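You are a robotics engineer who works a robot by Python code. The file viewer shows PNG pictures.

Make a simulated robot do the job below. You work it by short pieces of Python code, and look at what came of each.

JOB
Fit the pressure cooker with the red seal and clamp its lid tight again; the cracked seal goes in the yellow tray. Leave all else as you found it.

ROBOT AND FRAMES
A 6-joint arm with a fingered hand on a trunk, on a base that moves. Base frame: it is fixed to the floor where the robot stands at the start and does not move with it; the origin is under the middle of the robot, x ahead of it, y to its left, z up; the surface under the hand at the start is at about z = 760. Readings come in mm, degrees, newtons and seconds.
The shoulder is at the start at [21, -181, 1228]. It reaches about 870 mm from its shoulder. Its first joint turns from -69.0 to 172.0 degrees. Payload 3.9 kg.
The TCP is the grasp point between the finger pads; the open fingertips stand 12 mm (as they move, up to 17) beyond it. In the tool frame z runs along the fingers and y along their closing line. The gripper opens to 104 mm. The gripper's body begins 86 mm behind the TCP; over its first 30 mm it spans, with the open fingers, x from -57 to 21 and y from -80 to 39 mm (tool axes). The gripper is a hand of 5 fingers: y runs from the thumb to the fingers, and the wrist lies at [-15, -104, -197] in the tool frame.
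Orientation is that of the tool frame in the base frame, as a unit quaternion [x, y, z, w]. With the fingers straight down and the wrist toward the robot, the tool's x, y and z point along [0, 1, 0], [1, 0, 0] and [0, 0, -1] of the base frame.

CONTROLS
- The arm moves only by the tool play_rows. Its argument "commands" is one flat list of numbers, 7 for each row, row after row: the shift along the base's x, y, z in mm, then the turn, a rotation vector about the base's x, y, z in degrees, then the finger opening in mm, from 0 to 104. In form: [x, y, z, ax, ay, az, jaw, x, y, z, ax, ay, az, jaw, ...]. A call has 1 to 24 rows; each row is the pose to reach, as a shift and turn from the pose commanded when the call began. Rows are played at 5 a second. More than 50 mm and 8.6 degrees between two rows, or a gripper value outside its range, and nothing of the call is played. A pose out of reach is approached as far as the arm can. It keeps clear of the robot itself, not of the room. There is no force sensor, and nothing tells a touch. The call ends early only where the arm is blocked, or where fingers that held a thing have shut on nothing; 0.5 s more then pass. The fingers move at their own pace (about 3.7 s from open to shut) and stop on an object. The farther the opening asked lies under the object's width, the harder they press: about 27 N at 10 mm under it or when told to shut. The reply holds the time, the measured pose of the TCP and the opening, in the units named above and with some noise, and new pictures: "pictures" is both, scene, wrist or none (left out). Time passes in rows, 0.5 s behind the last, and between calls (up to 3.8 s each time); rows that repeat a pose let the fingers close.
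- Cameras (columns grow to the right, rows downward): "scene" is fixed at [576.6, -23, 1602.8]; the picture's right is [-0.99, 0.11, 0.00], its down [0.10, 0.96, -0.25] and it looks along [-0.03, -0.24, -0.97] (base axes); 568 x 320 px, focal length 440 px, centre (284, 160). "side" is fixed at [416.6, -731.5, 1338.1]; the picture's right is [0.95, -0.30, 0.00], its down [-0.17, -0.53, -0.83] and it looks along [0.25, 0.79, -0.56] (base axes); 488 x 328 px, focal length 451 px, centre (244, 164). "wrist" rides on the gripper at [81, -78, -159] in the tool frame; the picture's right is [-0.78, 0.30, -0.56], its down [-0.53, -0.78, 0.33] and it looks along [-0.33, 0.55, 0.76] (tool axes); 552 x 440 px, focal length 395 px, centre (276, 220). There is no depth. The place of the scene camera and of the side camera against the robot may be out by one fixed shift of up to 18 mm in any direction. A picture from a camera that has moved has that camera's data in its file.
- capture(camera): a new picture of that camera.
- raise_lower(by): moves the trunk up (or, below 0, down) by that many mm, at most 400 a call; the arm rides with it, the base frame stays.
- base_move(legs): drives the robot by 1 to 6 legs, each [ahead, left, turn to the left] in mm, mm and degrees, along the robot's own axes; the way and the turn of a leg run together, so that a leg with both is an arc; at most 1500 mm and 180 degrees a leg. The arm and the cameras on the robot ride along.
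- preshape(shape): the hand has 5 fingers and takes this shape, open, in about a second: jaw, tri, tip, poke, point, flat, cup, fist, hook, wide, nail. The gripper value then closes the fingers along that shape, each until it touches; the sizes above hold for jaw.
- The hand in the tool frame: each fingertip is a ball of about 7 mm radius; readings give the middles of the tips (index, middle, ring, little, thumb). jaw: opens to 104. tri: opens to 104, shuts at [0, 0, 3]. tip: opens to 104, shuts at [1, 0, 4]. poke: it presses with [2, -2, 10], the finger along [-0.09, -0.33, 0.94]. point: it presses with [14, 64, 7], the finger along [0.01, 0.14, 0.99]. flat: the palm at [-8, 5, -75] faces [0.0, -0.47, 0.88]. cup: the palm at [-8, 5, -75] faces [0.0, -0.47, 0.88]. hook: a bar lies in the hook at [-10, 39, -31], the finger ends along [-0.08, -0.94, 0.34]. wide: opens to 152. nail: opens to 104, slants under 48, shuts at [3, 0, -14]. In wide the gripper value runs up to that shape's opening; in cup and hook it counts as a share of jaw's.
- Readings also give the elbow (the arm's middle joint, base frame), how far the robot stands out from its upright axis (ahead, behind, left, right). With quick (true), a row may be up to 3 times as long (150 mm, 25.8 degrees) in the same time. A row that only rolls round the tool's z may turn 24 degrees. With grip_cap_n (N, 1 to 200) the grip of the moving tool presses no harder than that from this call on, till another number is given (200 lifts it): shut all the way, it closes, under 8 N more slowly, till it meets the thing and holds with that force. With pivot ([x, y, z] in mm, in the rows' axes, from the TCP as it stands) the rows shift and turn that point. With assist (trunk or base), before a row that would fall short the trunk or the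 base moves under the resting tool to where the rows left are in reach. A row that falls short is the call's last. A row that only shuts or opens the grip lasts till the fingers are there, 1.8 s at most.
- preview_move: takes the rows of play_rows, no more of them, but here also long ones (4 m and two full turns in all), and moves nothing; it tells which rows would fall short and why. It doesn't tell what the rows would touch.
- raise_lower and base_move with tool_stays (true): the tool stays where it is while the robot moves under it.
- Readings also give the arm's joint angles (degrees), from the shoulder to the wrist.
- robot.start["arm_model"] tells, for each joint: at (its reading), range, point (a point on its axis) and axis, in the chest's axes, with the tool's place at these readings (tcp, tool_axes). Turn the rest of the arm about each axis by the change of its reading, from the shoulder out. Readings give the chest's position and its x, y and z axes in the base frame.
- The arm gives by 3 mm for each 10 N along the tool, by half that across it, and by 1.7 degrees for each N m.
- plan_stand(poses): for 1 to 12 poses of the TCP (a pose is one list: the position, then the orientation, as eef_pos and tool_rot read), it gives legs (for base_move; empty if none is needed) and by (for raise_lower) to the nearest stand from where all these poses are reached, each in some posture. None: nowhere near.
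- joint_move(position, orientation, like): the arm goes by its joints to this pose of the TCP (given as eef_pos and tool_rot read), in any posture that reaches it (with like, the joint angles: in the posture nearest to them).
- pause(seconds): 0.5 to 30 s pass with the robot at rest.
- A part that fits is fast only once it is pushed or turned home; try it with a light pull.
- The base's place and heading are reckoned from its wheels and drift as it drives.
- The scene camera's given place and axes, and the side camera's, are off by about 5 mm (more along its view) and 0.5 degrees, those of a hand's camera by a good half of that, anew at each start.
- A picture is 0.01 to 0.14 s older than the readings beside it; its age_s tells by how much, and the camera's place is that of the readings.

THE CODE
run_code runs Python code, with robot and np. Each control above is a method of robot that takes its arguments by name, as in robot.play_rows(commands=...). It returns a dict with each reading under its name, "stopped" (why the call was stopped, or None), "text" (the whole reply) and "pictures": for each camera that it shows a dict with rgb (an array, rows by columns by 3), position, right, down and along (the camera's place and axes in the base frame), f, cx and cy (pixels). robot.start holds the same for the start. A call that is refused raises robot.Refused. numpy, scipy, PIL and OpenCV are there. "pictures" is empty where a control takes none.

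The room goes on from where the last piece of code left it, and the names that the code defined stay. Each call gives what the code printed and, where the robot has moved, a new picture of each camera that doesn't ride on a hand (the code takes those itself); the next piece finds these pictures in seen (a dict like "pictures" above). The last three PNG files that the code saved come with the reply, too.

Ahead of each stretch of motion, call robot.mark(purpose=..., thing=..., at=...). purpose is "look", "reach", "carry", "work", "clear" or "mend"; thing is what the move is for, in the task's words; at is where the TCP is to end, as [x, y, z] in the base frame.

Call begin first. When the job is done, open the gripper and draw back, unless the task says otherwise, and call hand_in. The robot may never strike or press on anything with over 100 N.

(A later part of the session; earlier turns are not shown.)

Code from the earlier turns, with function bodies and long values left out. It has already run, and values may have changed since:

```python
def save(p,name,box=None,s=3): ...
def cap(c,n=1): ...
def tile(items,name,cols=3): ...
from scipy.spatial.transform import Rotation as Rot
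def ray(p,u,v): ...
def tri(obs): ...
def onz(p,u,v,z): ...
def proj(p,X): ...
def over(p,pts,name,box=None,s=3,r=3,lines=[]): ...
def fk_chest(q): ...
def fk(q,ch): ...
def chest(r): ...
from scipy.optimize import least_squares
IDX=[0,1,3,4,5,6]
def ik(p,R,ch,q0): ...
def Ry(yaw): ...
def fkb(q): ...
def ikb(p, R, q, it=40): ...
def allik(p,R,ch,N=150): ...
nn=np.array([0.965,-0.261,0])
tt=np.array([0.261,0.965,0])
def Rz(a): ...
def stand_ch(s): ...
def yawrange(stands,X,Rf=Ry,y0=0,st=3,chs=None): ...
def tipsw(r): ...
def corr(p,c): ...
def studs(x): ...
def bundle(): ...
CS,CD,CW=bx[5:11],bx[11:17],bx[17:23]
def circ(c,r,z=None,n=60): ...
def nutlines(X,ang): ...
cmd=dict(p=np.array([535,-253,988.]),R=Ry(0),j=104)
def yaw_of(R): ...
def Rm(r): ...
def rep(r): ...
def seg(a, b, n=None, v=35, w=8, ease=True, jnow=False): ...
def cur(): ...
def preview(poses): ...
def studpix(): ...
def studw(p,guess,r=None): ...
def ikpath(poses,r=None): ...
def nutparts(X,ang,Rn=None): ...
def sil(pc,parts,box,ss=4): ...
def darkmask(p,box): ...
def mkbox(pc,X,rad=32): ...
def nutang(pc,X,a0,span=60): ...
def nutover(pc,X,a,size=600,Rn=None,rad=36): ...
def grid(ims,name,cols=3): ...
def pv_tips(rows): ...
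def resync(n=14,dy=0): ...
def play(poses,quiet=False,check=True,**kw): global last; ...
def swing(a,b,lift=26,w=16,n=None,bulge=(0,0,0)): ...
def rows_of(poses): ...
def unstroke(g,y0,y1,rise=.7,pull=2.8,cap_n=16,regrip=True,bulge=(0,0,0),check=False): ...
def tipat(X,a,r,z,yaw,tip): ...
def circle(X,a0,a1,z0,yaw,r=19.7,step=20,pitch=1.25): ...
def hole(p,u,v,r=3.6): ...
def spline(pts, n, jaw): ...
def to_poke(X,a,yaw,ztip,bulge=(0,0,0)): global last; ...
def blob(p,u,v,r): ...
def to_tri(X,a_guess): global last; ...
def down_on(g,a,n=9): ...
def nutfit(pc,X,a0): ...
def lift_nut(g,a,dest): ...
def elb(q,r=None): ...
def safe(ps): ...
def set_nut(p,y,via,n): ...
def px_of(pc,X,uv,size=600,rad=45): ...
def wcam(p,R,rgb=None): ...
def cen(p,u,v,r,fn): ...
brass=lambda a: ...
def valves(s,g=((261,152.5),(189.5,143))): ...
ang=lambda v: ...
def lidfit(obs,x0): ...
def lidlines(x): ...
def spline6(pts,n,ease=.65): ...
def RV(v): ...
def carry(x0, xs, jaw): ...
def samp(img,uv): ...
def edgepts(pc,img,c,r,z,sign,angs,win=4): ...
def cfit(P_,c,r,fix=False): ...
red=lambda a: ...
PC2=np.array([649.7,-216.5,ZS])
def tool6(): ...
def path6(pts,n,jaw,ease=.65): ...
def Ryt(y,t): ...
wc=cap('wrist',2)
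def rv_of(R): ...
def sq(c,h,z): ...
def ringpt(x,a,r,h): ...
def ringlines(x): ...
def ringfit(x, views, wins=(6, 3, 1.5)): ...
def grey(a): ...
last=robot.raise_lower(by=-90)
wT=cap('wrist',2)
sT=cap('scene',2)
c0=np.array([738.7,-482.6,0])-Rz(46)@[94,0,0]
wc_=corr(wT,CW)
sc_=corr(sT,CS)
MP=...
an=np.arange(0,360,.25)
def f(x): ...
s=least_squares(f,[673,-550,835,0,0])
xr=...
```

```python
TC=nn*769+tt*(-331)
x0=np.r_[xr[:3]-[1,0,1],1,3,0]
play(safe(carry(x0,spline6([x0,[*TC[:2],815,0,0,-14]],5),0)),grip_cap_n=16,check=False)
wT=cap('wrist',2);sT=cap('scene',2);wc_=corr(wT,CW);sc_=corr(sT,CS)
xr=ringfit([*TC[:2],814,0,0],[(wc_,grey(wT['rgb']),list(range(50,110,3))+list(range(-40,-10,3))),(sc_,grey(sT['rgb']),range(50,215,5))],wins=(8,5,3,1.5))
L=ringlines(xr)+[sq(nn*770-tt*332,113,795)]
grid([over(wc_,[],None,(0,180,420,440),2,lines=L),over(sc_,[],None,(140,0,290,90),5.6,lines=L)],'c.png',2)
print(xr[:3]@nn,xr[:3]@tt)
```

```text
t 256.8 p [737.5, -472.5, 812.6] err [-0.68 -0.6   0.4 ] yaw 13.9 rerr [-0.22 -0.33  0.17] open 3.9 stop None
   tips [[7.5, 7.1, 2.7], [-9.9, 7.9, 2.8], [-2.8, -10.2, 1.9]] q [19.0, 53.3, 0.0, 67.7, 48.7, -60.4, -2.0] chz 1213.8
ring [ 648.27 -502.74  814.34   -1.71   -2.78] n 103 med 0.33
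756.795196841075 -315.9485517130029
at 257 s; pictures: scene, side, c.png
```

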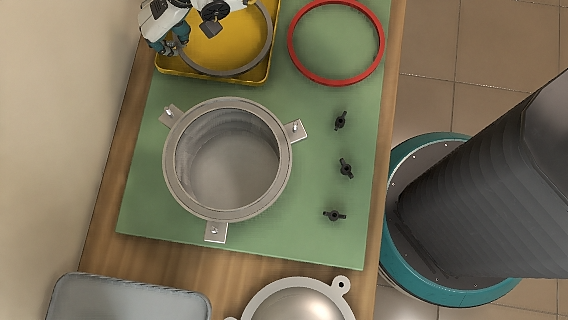

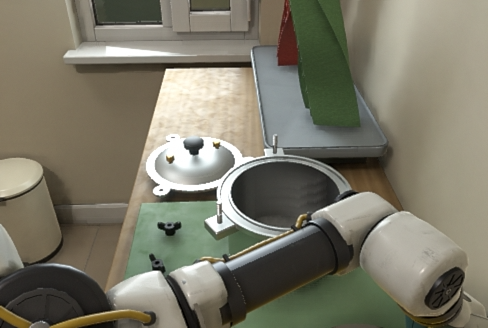

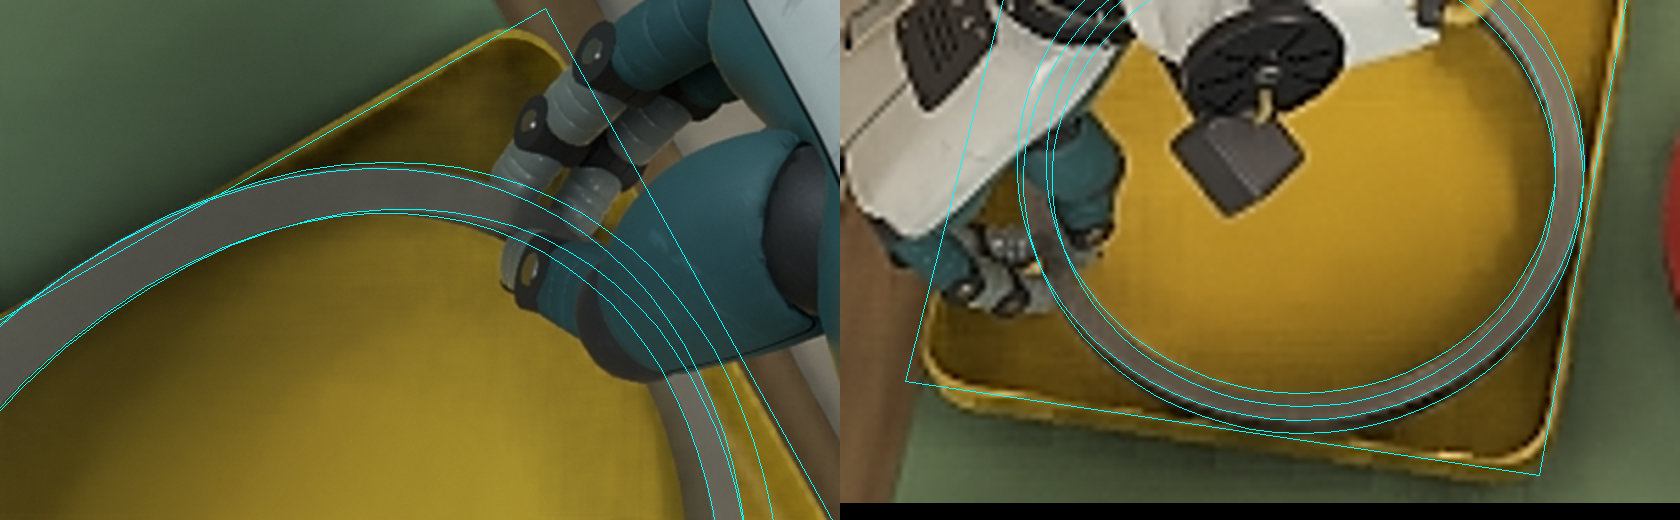

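```python
x0=np.r_[xr,0]
xs=list(spline6([x0,[*TC[:2],812,0,0,10]],4))+[np.array([*TC[:2],z,0,0,10]) for z in (806,799,793,789,787.5)]
play(safe(carry(x0,xs,0)),check=False)
wT=cap('wrist',2);sT=cap('scene',2);wc_=corr(wT,CW);sc_=corr(sT,CS)
xr=ringfit([*TC[:2],788,0,0],[(wc_,grey(wT['rgb']),list(range(50,110,3))+list(range(-40,-10,3))),(sc_,grey(sT['rgb']),range(50,215,5))],wins=(8,5,3,1.5))
L=ringlines(xr)
grid([over(wc_,[],None,(0,180,420,440),2,lines=L),over(sc_,[],None,(140,0,290,90),5.6,lines=L)],'c.png',2)
print(xr[:3]@nn,xr[:3]@tt)
```

```text
t 258.9 p [740.5, -474.8, 789.8] err [ 1.82 -0.75  7.87] yaw 23.6 rerr [ 0.   -0.4  -0.35] open 4.3 stop None
   tips [[9.4, 6.3, 2.9], [-9.8, 7.0, 3.4], [-0.9, -10.8, 3.7]] q [30.5, 49.6, 0.0, 51.5, 54.0, -63.1, -24.6] chz 1213.2
ring [ 653.43 -511.95  790.97   -0.32    0.83] n 110 med 0.4
764.1756067445823 -323.48879239298714
at 259 s; pictures: scene, side, c.png
```

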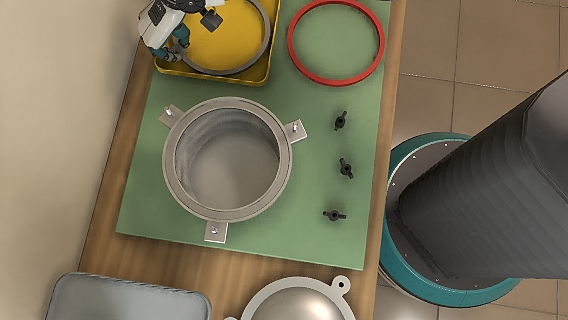

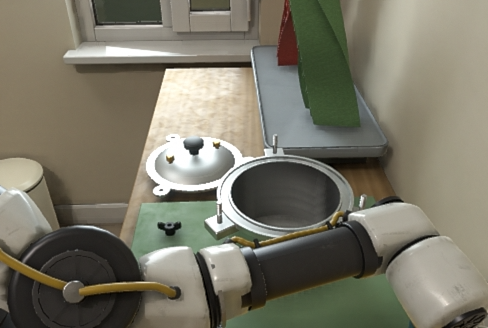

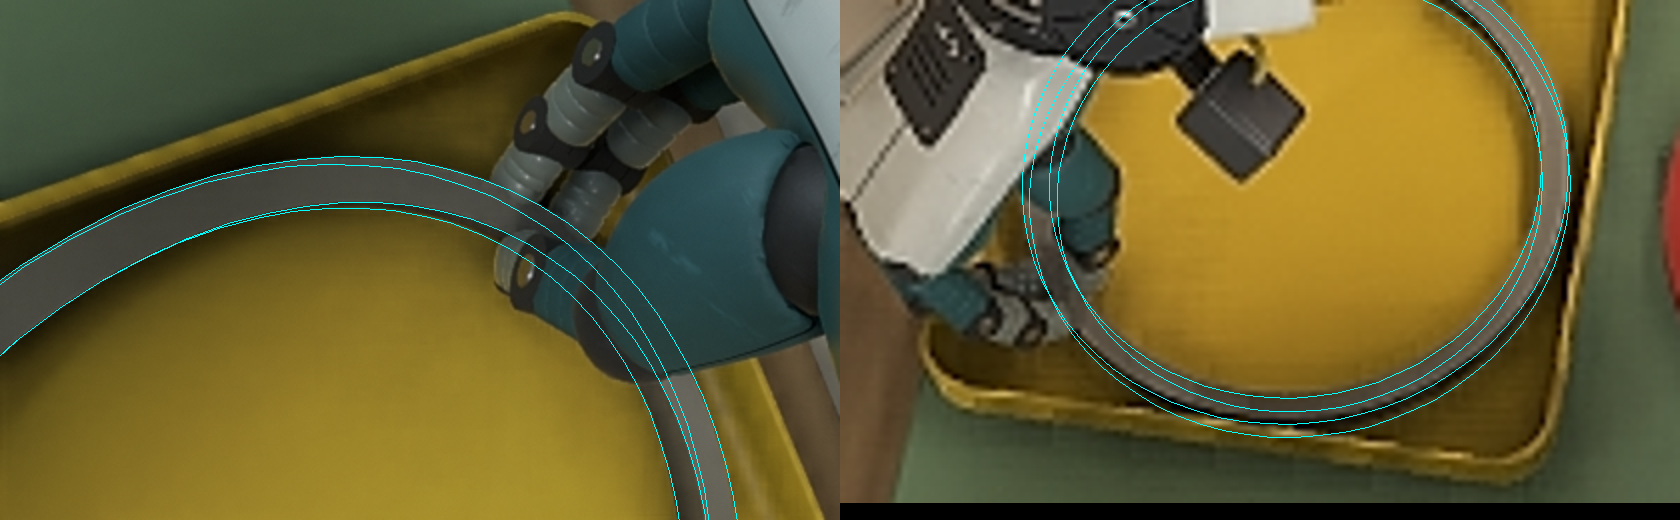

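```python
robot.mark(purpose='clear',thing='cracked seal',at=(cmd['p']+[0,0,99]).tolist())
p0=cmd['p']+[1,0,8.5]
play([(p0,cmd['R'],0),(p0,cmd['R'],22)],check=False)
wT2=cap('wrist',1)
last=robot.raise_lower(by=90);cmd['p']+=[0,0,90];rep(last)
sT=cap('scene',3);wT=cap('wrist',2);wc_=corr(wT,CW);sc_=corr(sT,CS)
xr=ringfit(xr-[0,0,3,0,0],[(wc_,grey(wT['rgb']),list(range(20,140,3))),(sc_,grey(sT['rgb']),list(range(120,215,5)))],wins=(5,3,1.5))
grid([over(wc_,[],None,(0,180,420,440),2),over(sc_,[],None,(140,0,290,90),5.6)],'c.png',2)
RC=np.array([423.4,-471.6,0]);ch=chest(last)
for th in (-75,-60,-45,-30,-15,0,105,120,135,150,165):
    y=th if th<90 else th-180
    print(th,y,[[np.round(q[IDX]).astype(int).tolist() for q in allik(RC+Rz(th)@[94.5,0,0]+[0,0,z],Ryt(y,t if th<90 else -t),ch,60) if q[5]<0 and q[1]<80] for z,t in ((785,0),(820,6),(900,6))])
```

```text
t 260.5 p [739.9, -474.1, 793.3] err [ 0.22 -0.05  2.87] yaw 23.6 rerr [-0.09 -0.34 -0.35] open 25.6 stop None
   tips [[7.8, 20.6, 3.4], [-7.3, 18.3, 2.6], [-0.1, -18.8, 2.9]] q [29.3, 50.1, 0.0, 53.3, 54.4, -63.6, -23.4] chz 1214.3
t 262.2 p [740.1, -474.4, 878.6] err [ 0.42 -0.35 -1.83] yaw 23.8 rerr [ 0.04 -0.15 -0.2 ] open 23.0 stop None
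   tips [[8.6, 19.3, 3.8], [-7.3, 18.3, 2.6], [-0.1, -18.8, 2.9]] q [32.0, 47.6, 0.0, 47.1, 51.6, -63.0, -26.8] chz 1305.8
ring [ 655.38 -512.36  788.9    -0.28    0.19] n 92 med 0.51
-75 -75 [[[-42, 54, 102, 13, -77, 132]], [], []]
-60 -60 [[[-43, 55, 101, 8, -67, 122]], [], []]
-45 -45 [[[-43, 56, 99, 4, -58, 112]], [], []]
-30 -30 [[[-44, 56, 98, 1, -48, 102]], [], []]
-15 -15 [[[-44, 56, 97, 0, -38, 92]], [], []]
0 0 [[[-43, 57, 97, 2, -28, 78]], [], []]
105 -75 [[[-23, 12, 109, -24, -98, 108]], [[-21, 9, 112, -33, -103, 104]], []]
120 -60 [[[-32, 13, 115, -26, -87, 100]], [[-32, 10, 119, -34, -90, 97]], [[-32, 14, 133, -31, -104, 91]]]
135 -45 [[[-43, 18, 118, -25, -74, 95]], [[-44, 15, 123, -33, -76, 94]], [[-48, 24, 139, -27, -90, 94]]]
150 -30 [[[-54, 27, 119, -25, -59, 96]], [[-57, 27, 124, -33, -62, 100]], []]
165 -15 [[[-65, 41, 115, -31, -44, 106]], [], []]
at 262 s; pictures: scene, side, c.png
```

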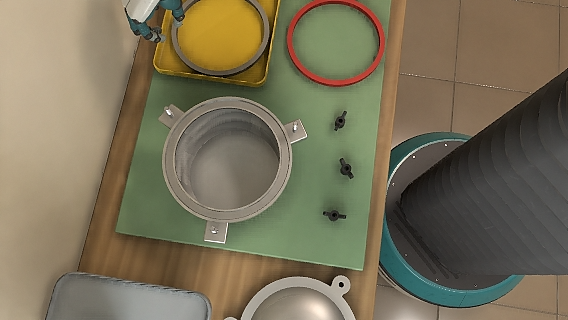

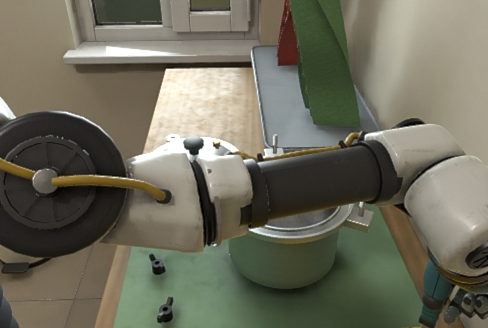

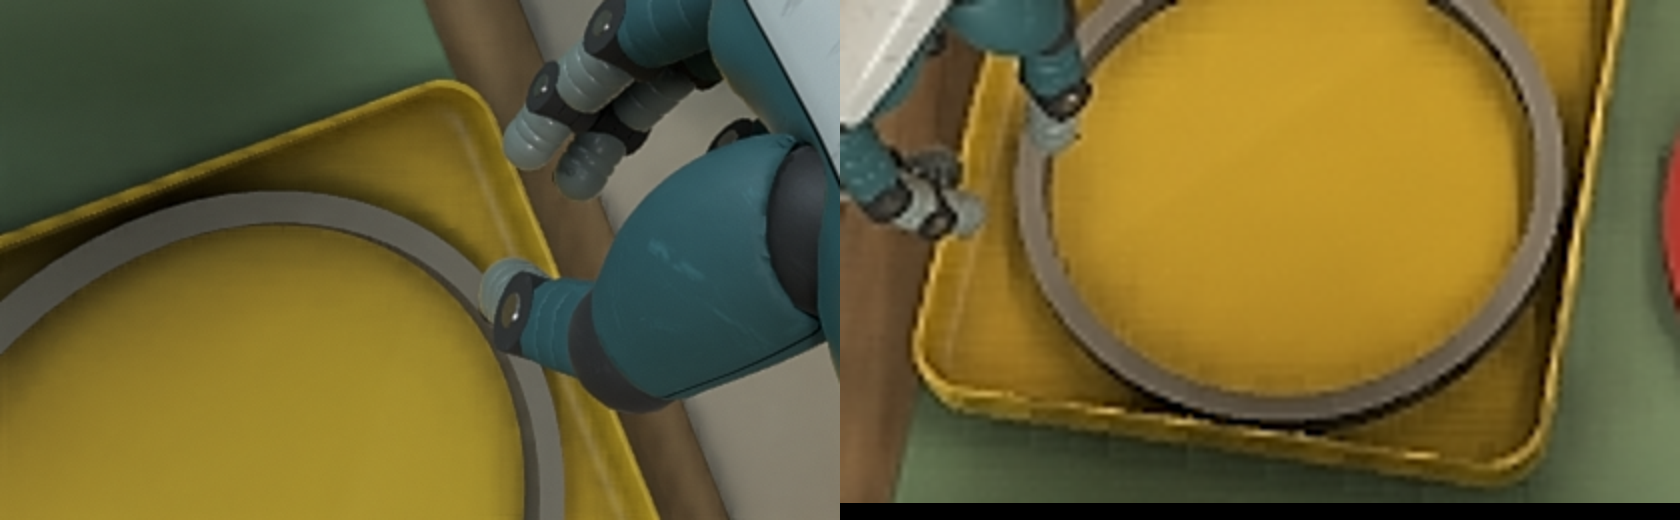

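```python
def sols(P_,R_,c=None): return [(np.round(q[IDX]).astype(int).tolist(),round(elb(q[IDX]))) for q in allik(np.array(P_),R_,c or ch,60) if q[5]<0 and q[1]<80]
for th in (120,130,140):
    print('mat',th,[sols(RC+Rz(th)@[94.5,0,0]+[0,0,z],Ryt(th-180,t)) for z,t in ((785,-6),(830,-13),(900,-13))])
P2=PC2*[1,1,0]
for th in (125,137,150,165,245,257):
    print('pot',th,[sols(P2+Rz(th)@[94.5,0,0]+[0,0,z],Ryt(th-180,t)) for z,t in ((908,-6),(908,-13),(965,-13))])
c2=(ch[0]+[-5,-3,45],Rz(30)@Rot.from_euler('y',-1.1,degrees=True).as_matrix()@Rz(-30)@ch[1])
for th in (-30,0):
    print('up',th,[sols(RC+Rz(th)@[94.5,0,0]+[0,dy,z],Ryt(th,t),c2) for z,t,dy in ((785,0,0),(820,0,0),(820,7,0),(860,7,60))])
s0=cap('scene',4)
L=[circ(PC2,r,897) for r in (84,87,103,106)]
over(corr(s0,CS),[],'a.png',(150,85,315,250),7,lines=[l[:16] for l in L]);over(corr(wc,CW),[],'b.png',(0,220,400,440),4,lines=[l[[56,57,58,59,60]] for l in L]+[l[10:13] for l in L]+[l[51:54] for l in L])
```

```text
mat 120 [[([-31, 9, 112, -36, -85, 100], 250)], [([-32, 5, 116, -46, -88, 96], 234)], [([-31, 7, 129, -44, -99, 87], 242)]]
mat 130 [[([-39, 11, 114, -36, -76, 97], 279)], [([-40, 8, 120, -45, -79, 95], 267)], [([-41, 10, 133, -42, -89, 87], 282)]]
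mat 140 [[([-46, 15, 116, -35, -66, 96], 315)], [([-49, 13, 122, -44, -69, 96], 311)], [([-52, 19, 136, -39, -80, 92], 341)]]
pot 125 [[([25, -9, 76, -52, -96, 80], 238)], [([24, -11, 73, -60, -93, 83], 228)], [([27, -12, 80, -62, -99, 76], 238)]]
pot 137 [[([18, -9, 88, -50, -90, 68], 207)], [([16, -11, 86, -59, -85, 71], 191)], [([19, -12, 92, -60, -91, 63], 202)]]
pot 150 [[([11, -7, 99, -43, -85, 55], 186)], [([8, -10, 98, -52, -77, 58], 165)], [([12, -11, 104, -52, -84, 50], 176)]]
pot 165 [[([4, -1, 109, -30, -80, 41], 192)], [([0, -4, 109, -38, -71, 44], 169)], [([5, -5, 116, -37, -80, 37], 177)]]
pot 245 [[([-6, 61, 99, 84, -51, -36], 469)], [([-11, 65, 97, 97, -41, -45], 479)], []]
pot 257 [[([7, 55, 86, 89, -68, -56], 457)], [([5, 57, 83, 100, -63, -63], 463)], [([3, 66, 90, 107, -60, -58], 486)]]
up -30 [[([-33, 43, 88, -2, -45, 89], 410)], [([-40, 52, 95, 1, -48, 97], 442)], [([-40, 56, 96, 14, -48, 91], 455)], [([-39, 58, 108, 14, -60, 94], 459)]]
up 0 [[([-33, 44, 88, 7, -28, 58], 413)], [([-40, 53, 95, 5, -29, 70], 445)], [([-37, 55, 96, 22, -36, 57], 451)], [([-35, 55, 108, 19, -49, 62], 451)]]
at 262 s; pictures: a.png, b.png
```

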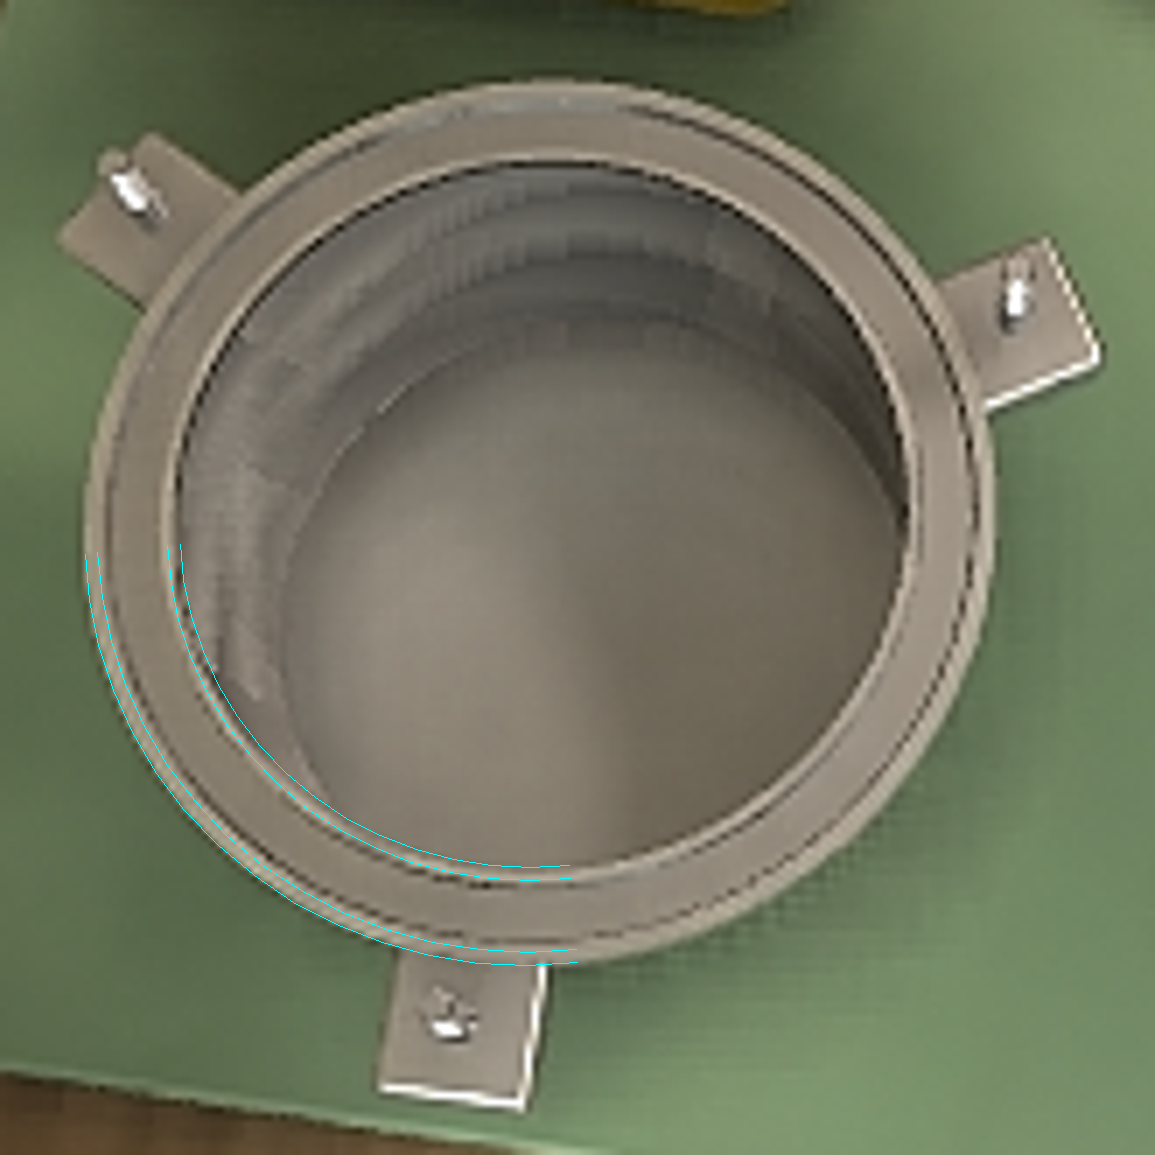

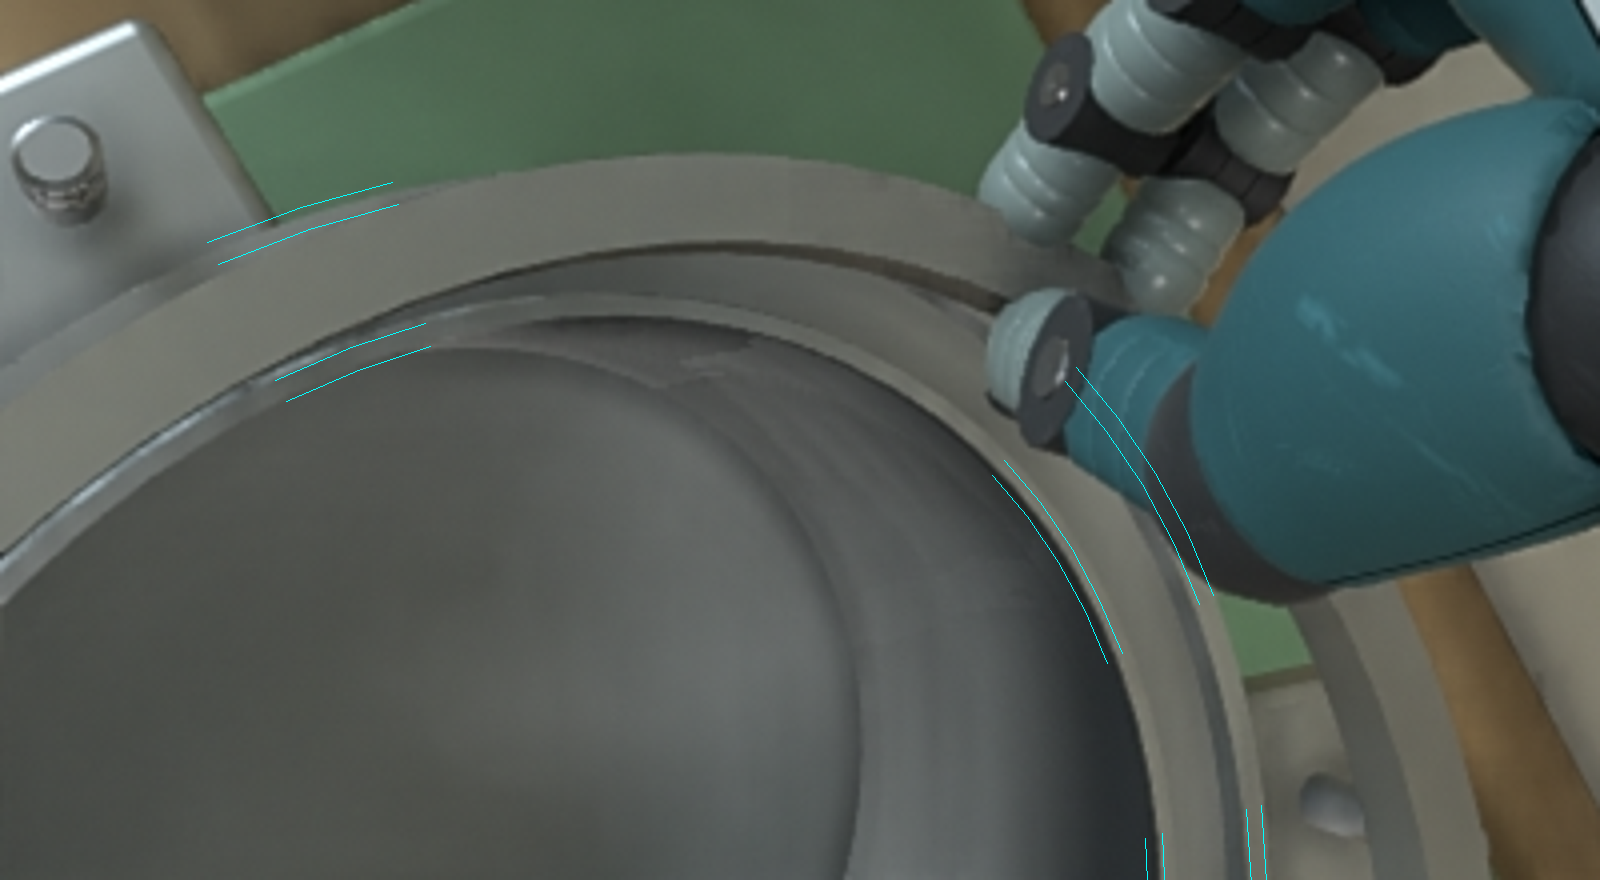

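```python
gR=RC+Rz(125)@[94,0,0]+[0,0,784.8]
robot.mark(purpose='reach',thing='red seal',at=gR.tolist())
ps=path6([([640,-432,862],rv_of(Ryt(-5,0))),([490,-390,835],rv_of(Ryt(-40,-5))),(gR+[18,0,33],rv_of(Ryt(-54,-5))),(gR+[0,0,17],rv_of(Ryt(-55,-5)))],17,26)
play(safe(ps))
w=cap('wrist',2);wc_=corr(w,CW)
def redc(a):
    a=a.astype(float);return 200*(a[...,0]-a[...,1])/(a[...,0]+a[...,1]+20)
over(wc_,[],'c.png',None,2.5,lines=ringlines([*RC[:2],783.5,0,0]))
```

```text
t 266.8 p [370.6, -396.1, 802.7] err [ 1.12 -1.5   0.9 ] yaw -55.2 rerr [ 0.02 -0.23 -0.15] open 26.9 stop None
   tips [[9.3, 19.6, 3.2], [-7.9, 20.1, 3.8], [-0.2, -21.1, 3.7]] q [-35.6, 11.0, 0.0, 117.6, -33.5, -83.7, 96.4] chz 1304.7
at 267 s; pictures: scene, side, c.png
```

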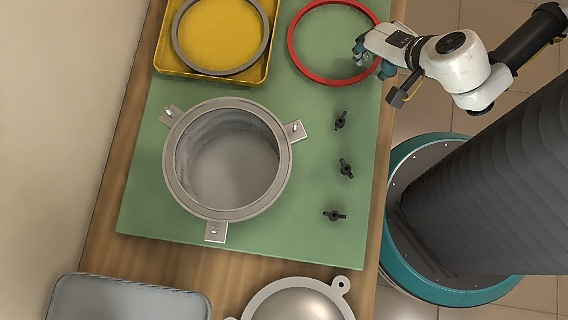

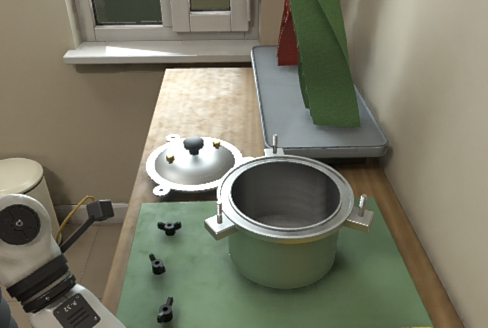

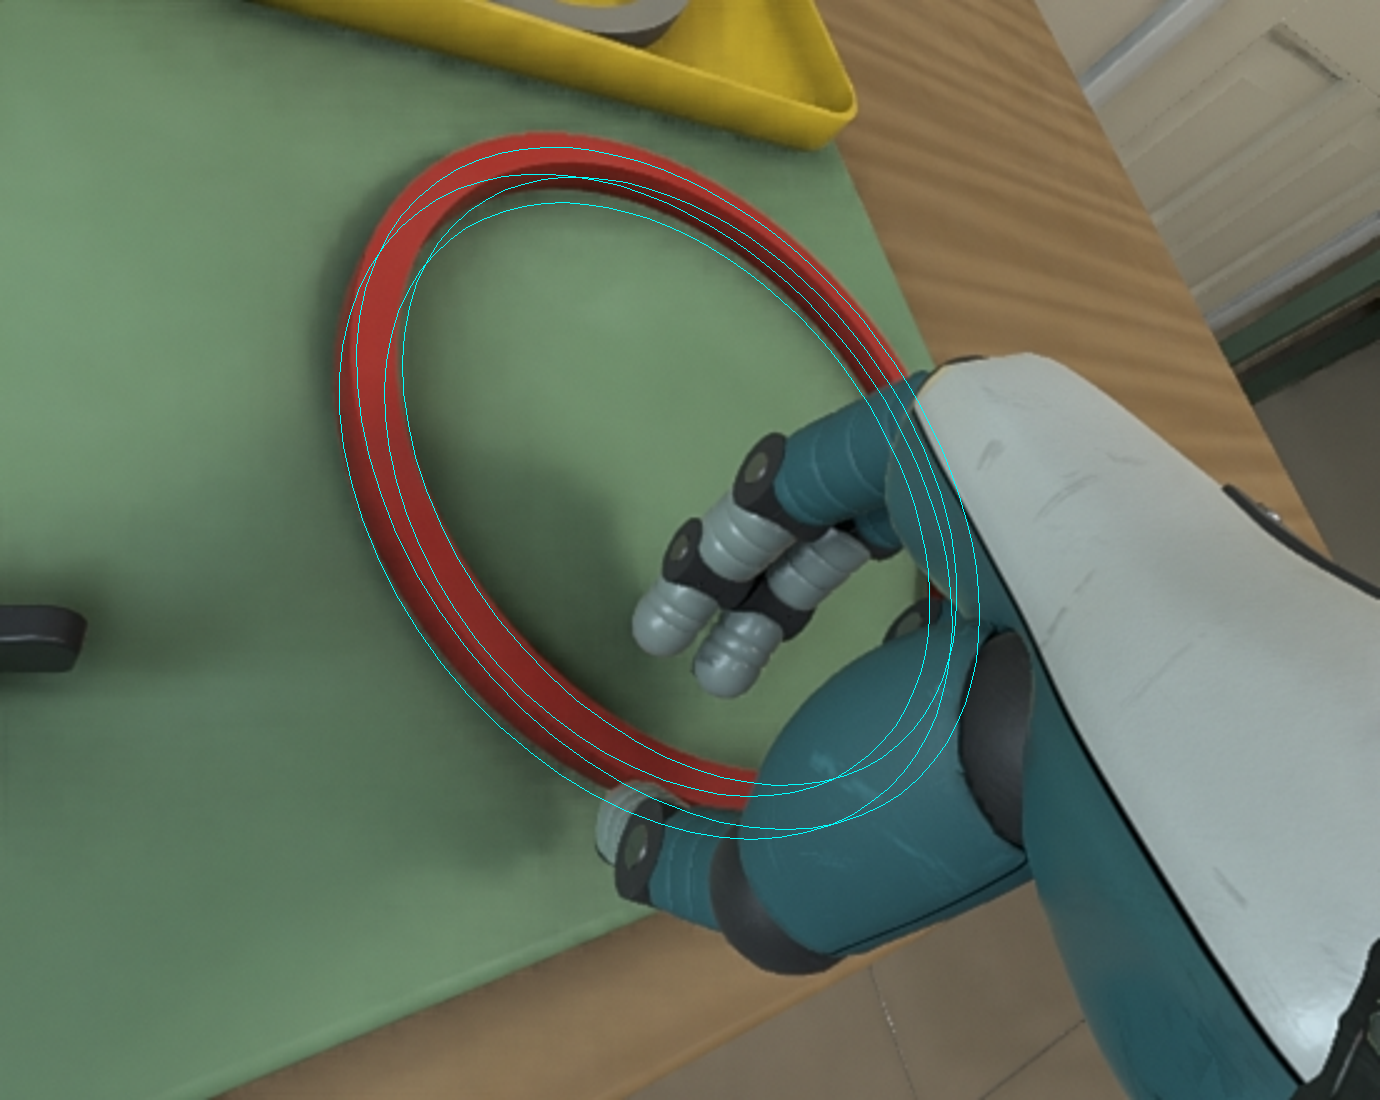

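```python
AW=range(-100,116,4)
xr=ringfit([*RC[:2],783.5,0,0],[(wc_,redc(w['rgb']),AW)],wins=(8,5,3,1.5))
xr2=ringfit(xr,[(wc_,redc(w['rgb']),AW),(corr(s0,CS),redc(s0['rgb']),range(0,360,5))],wins=(5,3,3))
for z in (783.5,785,787):
    print(z,cfit(edgepts(wc_,w['rgb'][...,0].astype(float),xr[:2],99,z,-1,range(-100,100,4),3),xr,99),cfit(edgepts(wc_,w['rgb'][...,0].astype(float),xr[:2],89,z,1,range(-100,110,4),3),xr,89))
over(wc_,[],'c.png',(110,30,420,360),3.5,lines=ringlines(xr))
```

```text
ring [ 427.7  -472.67  783.98   -0.31   -0.09] n 103 med 0.19
ring [ 424.71 -469.47  788.33    0.59    0.3 ] n 235 med 0.43
783.5 (array([ 428.51, -472.54,   98.94]), np.float64(0.4725546849897171), 49) (array([ 427.12, -473.61,   90.13]), np.float64(0.0852104734579413), 52)
785 (array([ 426.1 , -472.71,  100.47]), np.float64(0.12234933737593678), 49) (array([ 426.54, -471.96,   89.5 ]), np.float64(0.07136317681759863), 53)
787 (array([ 425.55, -470.75,   99.52]), np.float64(0.14689259720827863), 49) (array([ 425.66, -470.69,   89.32]), np.float64(0.2234783368840212), 52)
at 267 s; pictures: c.png
```

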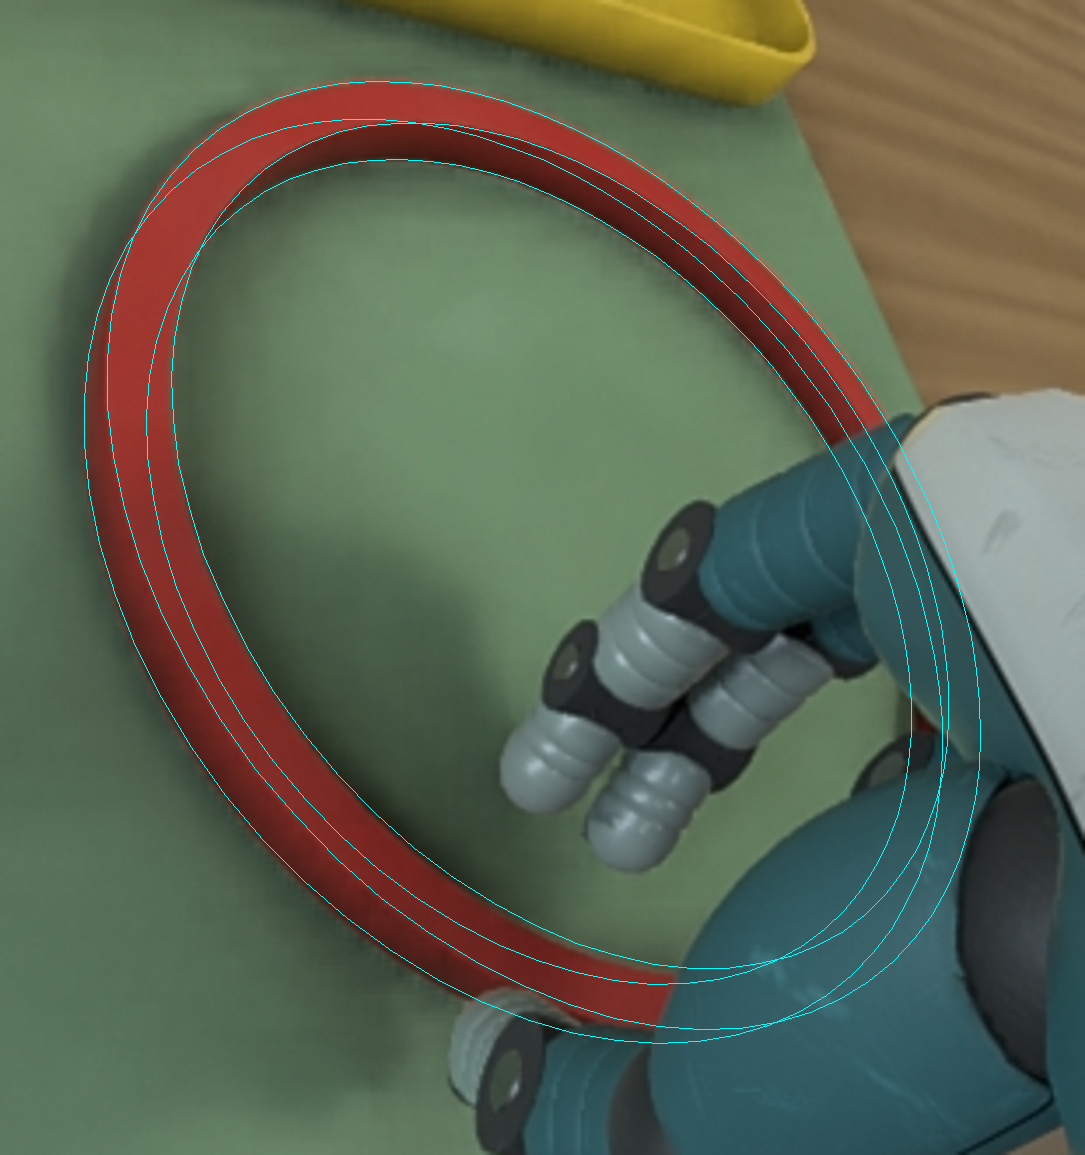

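```python
RH=11.5
cmd['p']+=[.7,-.7,0]
RC=np.array([426.3,-471.6,0]);gR=RC+Rz(125)@[93.8,0,0]+[0,0,785.8]
p0=cmd['p'].copy()
play([(p0+(gR-p0)*k,Ryt(-55,-5),22) for k in (.3,.65,.9,1)]+[(gR,Ryt(-55,-5),0)],grip_cap_n=16,check=False)
wa=cap('wrist',1)
robot.mark(purpose='carry',thing='red seal',at=(P2+Rz(125)@[94,0,0]+[0,0,909]).tolist())
play(safe([(gR+[0,0,40*k],Ryt(-55,-5-7*k),0) for k in (.06,.18,.36,.56,.76,.92,1)]),check=False)
w=cap('wrist',2);wc_=corr(w,CW)
def ringgrid(pc,g,yaw,AW):
    img=redc(pc['rgb']);best=None
    for dy in range(-16,17,2):
        for t in range(-24,12,2):
          for ro in (-4,0,4):
            R=Rz(yaw+dy)@RV([0,-t,0])@RV([ro,0,0]);c=g+R@[94,0,0];nz=R[:,2];x=np.r_[c,np.degrees([-nz[1],nz[0]])]
            s=samp(img,proj(pc,ringpt(x,np.array(AW,float),94,-5))).mean()
            if best is None or s>best[0]: best=(s,x,dy,t,ro)
    print(best);return best[1]
xr=ringfit(ringgrid(wc_,np.array(last['eef_pos']),-55,AW),[(wc_,redc(w['rgb']),AW)])
grid([over(corr(wa,CW),[],None,(100,0,420,360),2.5),over(wc_,[],None,(100,0,420,360),2.5,lines=ringlines(xr))],'c.png')
```

```text
t 269.5 p [372.4, -394.4, 787.8] err [-0.1   0.36  2.  ] yaw -55.2 rerr [ 0.06 -0.34 -0.15] open 4.9 stop None
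   tips [[9.2, 8.2, 3.8], [-9.3, 8.8, 3.9], [-0.1, -9.8, 3.3]] q [-34.7, 10.5, 0.0, 114.2, -34.0, -81.3, 97.5] chz 1304.7
t 271.3 p [372.8, -392.8, 826.5] err [0.3  1.96 0.7 ] yaw -55.1 rerr [-0.08 -0.23 -0.12] open 3.6 stop None
   tips [[9.2, 8.7, 4.3], [-9.3, 10.1, 4.4], [-0.1, -9.8, 3.3]] q [-34.9, 6.5, 0.0, 118.2, -44.3, -83.9, 94.5] chz 1304.7
(np.float64(83.77890512845403), array([ 426.68, -469.75,  829.78,   -1.64,   -1.15]), 0, 2, 0)
ring [ 428.35 -475.68  822.33   -1.39   -2.1 ] n 104 med 0.3
at 271 s; pictures: scene, side, c.png
```

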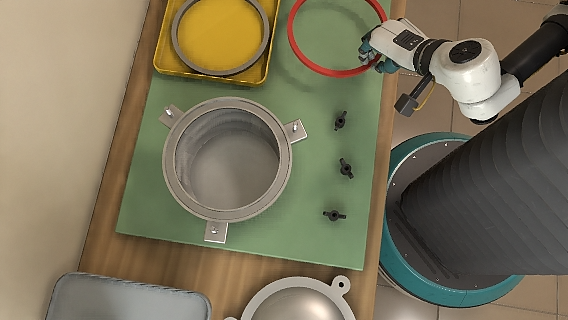

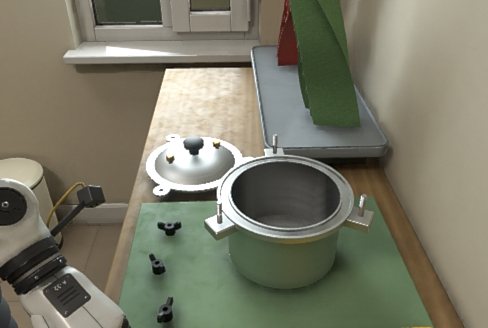

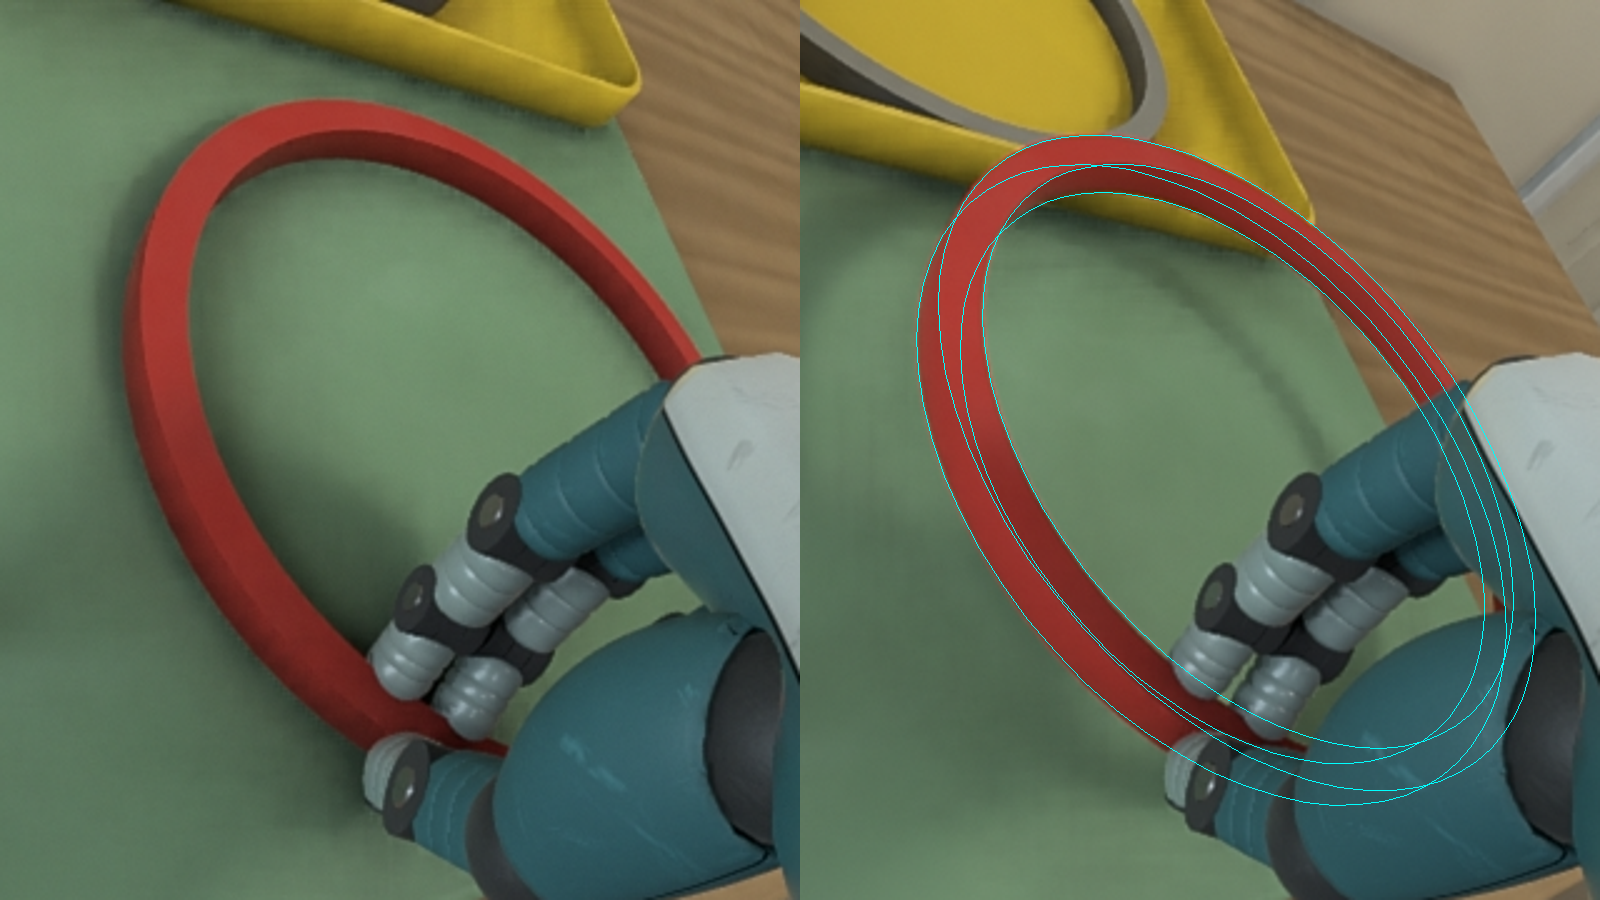

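```python
gP=P2+Rz(123)@[94.5,0,0]
rv=rv_of(Ryt(-57,-11))
play(safe(path6([(gR+[18,22,115],rv_of(Ryt(-53,-11))),(gR+[100,90,175],rv_of(Ryt(-53,-11))),(gP+[-25,-55,964],rv),(gP+[0,0,955],rv)],22,0)))
def ringviews(n=2):
    w=cap('wrist',n);s=cap('scene',n);d=cap('side',n)
    return corr(w,CW),corr(s,CS),corr(d,CD)
def ringmeas(x0,wins=(8,5,3,2)):
    global V
    V=ringviews()
    x=ringfit(x0,[(V[1],redc(V[1]['rgb']),range(-200,100,5)),(V[2],redc(V[2]['rgb']),range(-220,105,5))],wins=wins)
    xw=ringfit(x,[(V[0],redc(V[0]['rgb']),AW)],wins=(5,3,1.5))
    L=ringlines(x)
    grid([over(V[0],[],None,(60,0,420,380),2.2,lines=L+[circ(PC2,106,898.5)]),over(V[1],[],None,(145,75,315,250),4.7,lines=L),over(V[2],[],None,(195,110,380,260),4.5,lines=L)],'c.png',2)
    return x
xr=ringmeas([*P2[:2],954,0,0])
```

```text
[[ -54.72  -34.92    7.7   119.51  -42.7   -85.09   93.66    0.    254.41]
 [ -54.34  -34.75    7.88  121.74  -42.25  -86.61   91.83    0.    254.87]
 [ -53.9   -34.2     8.06  124.23  -41.75  -88.56   89.51    0.    254.37]
 [ -53.44  -33.05    8.13  126.71  -41.35  -90.87   86.74    0.    252.03]
 [ -53.1   -31.16    7.92  128.84  -41.27  -93.41   83.62    0.    246.71]
 [ -53.    -28.45    7.21  130.21  -41.79  -95.9    80.32    0.    237.35]
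 [ -53.    -24.37    6.29  130.76  -42.67  -98.66   76.49    0.    224.82]
 [ -53.    -18.98    5.27  130.23  -43.82 -101.45   72.32    0.    211.61]
 [ -53.    -12.94    4.09  128.43  -45.26 -103.66   68.47    0.    200.93]
 [ -53.     -7.18    2.69  125.43  -46.87 -104.78   65.63    0.    194.55]
 [ -53.01   -2.48    1.07  121.58  -48.48 -104.6    64.28    0.    191.02]
 [ -53.43    1.89   -0.54  117.01  -50.11 -104.14   64.13    0.    191.03]
 [ -54.24    6.3    -2.01  111.88  -51.7  -103.83   64.85    0.    195.49]
 [ -55.2    10.52   -3.34  106.5   -53.13 -103.57   66.22    0.    203.04]
 [ -56.08   14.39   -4.56  101.17  -54.36 -103.27   67.94    0.    211.98]
 [ -56.71   17.79   -5.7    96.2   -55.39 -102.9    69.74    0.    220.76]
 [ -56.99   20.63   -6.79   91.81  -56.25 -102.41   71.36    0.    228.31]
 [ -57.     22.93   -7.82   87.97  -56.97 -101.81   72.86    0.    234.2 ]
 [ -57.     24.82   -8.77   84.4   -57.57 -101.17   74.51    0.    238.93]
 [ -57.     26.38   -9.58   81.24  -58.04 -100.6    76.09    0.    242.86]
 [ -57.     27.63  -10.22   78.64  -58.39 -100.16   77.45    0.    246.1 ]
 [ -57.     28.57  -10.68   76.68  -58.63  -99.84   78.49    0.    248.6 ]]
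Traceback (most recent call last):
  File "code82", line 4, in <module>
    play(safe(path6([(gR+[18,22,115],rv_of(Ryt(-53,-11))),(gR+[100,90,175],rv_of(Ryt(-53,-11))),(gP+[-25,-55,964],rv),(gP+[0,0,955],rv)],22,0)))
         ~~~~^^^^^^^^^^^^^^^^^^^^^^^^^^^^^^^^^^^^^^^^^^^^^^^^^^^^^^^^^^^^^^^^^^^^^^^^^^^^^^^^^^^^^^^^^^^^^^^^^^^^^^^^^^^^^^^^^^^^^^^^^^^^^^^^^^
  File "code48", line 4, in safe
    if not ok: print(np.c_[a,el]);raise RuntimeError('ik')
                                  ^^^^^^^^^^^^^^^^^^^^^^^^
RuntimeError: ik
at 271 s; pictures: none, as the robot has not moved
```

```python
play(safe(path6([(gR+[22,14,115],rv_of(Ryt(-53,-11))),(gR+[115,70,175],rv_of(Ryt(-53,-11))),(gP+[-12,-60,964],rv),(gP+[0,0,955],rv)],22,0)))
def ringviews(n=2):
    w=cap('wrist',n);s=cap('scene',n);d=cap('side',n)
    return corr(w,CW),corr(s,CS),corr(d,CD)
def ringmeas(x0,wins=(8,5,3,2)):
    global V
    V=ringviews()
    x=ringfit(x0,[(V[1],redc(V[1]['rgb']),range(-200,100,5)),(V[2],redc(V[2]['rgb']),range(-220,105,5))],wins=wins)
    xw=ringfit(x,[(V[0],redc(V[0]['rgb']),AW)],wins=(5,3,1.5))
    L=ringlines(x)
    grid([over(V[0],[],None,(60,0,420,380),2.2,lines=L+[circ(PC2,106,898.5)]),over(V[1],[],None,(145,75,315,250),4.7,lines=L),over(V[2],[],None,(195,110,380,260),4.5,lines=L)],'c.png',2)
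    return x
xr=ringmeas([*P2[:2],954,0,0])
```

```text
t 276.7 p [600.2, -138.1, 954.6] err [ 1.97 -0.85 -0.4 ] yaw -57.1 rerr [-0.1  -0.13 -0.06] open 3.7 stop None
   tips [[7.8, 9.2, 4.2], [-10.6, 8.4, 3.7], [-1.1, -10.1, 3.6]] q [28.3, -11.0, 0.0, 77.5, -59.3, -100.0, 78.1] chz 1305.0
ring [ 645.65 -218.37  957.46   -2.17    0.02] n 242 med 0.71
ring [ 648.58 -222.25  953.23   -2.28   -0.34] n 104 med 0.46
at 277 s; pictures: scene, side, c.png
```

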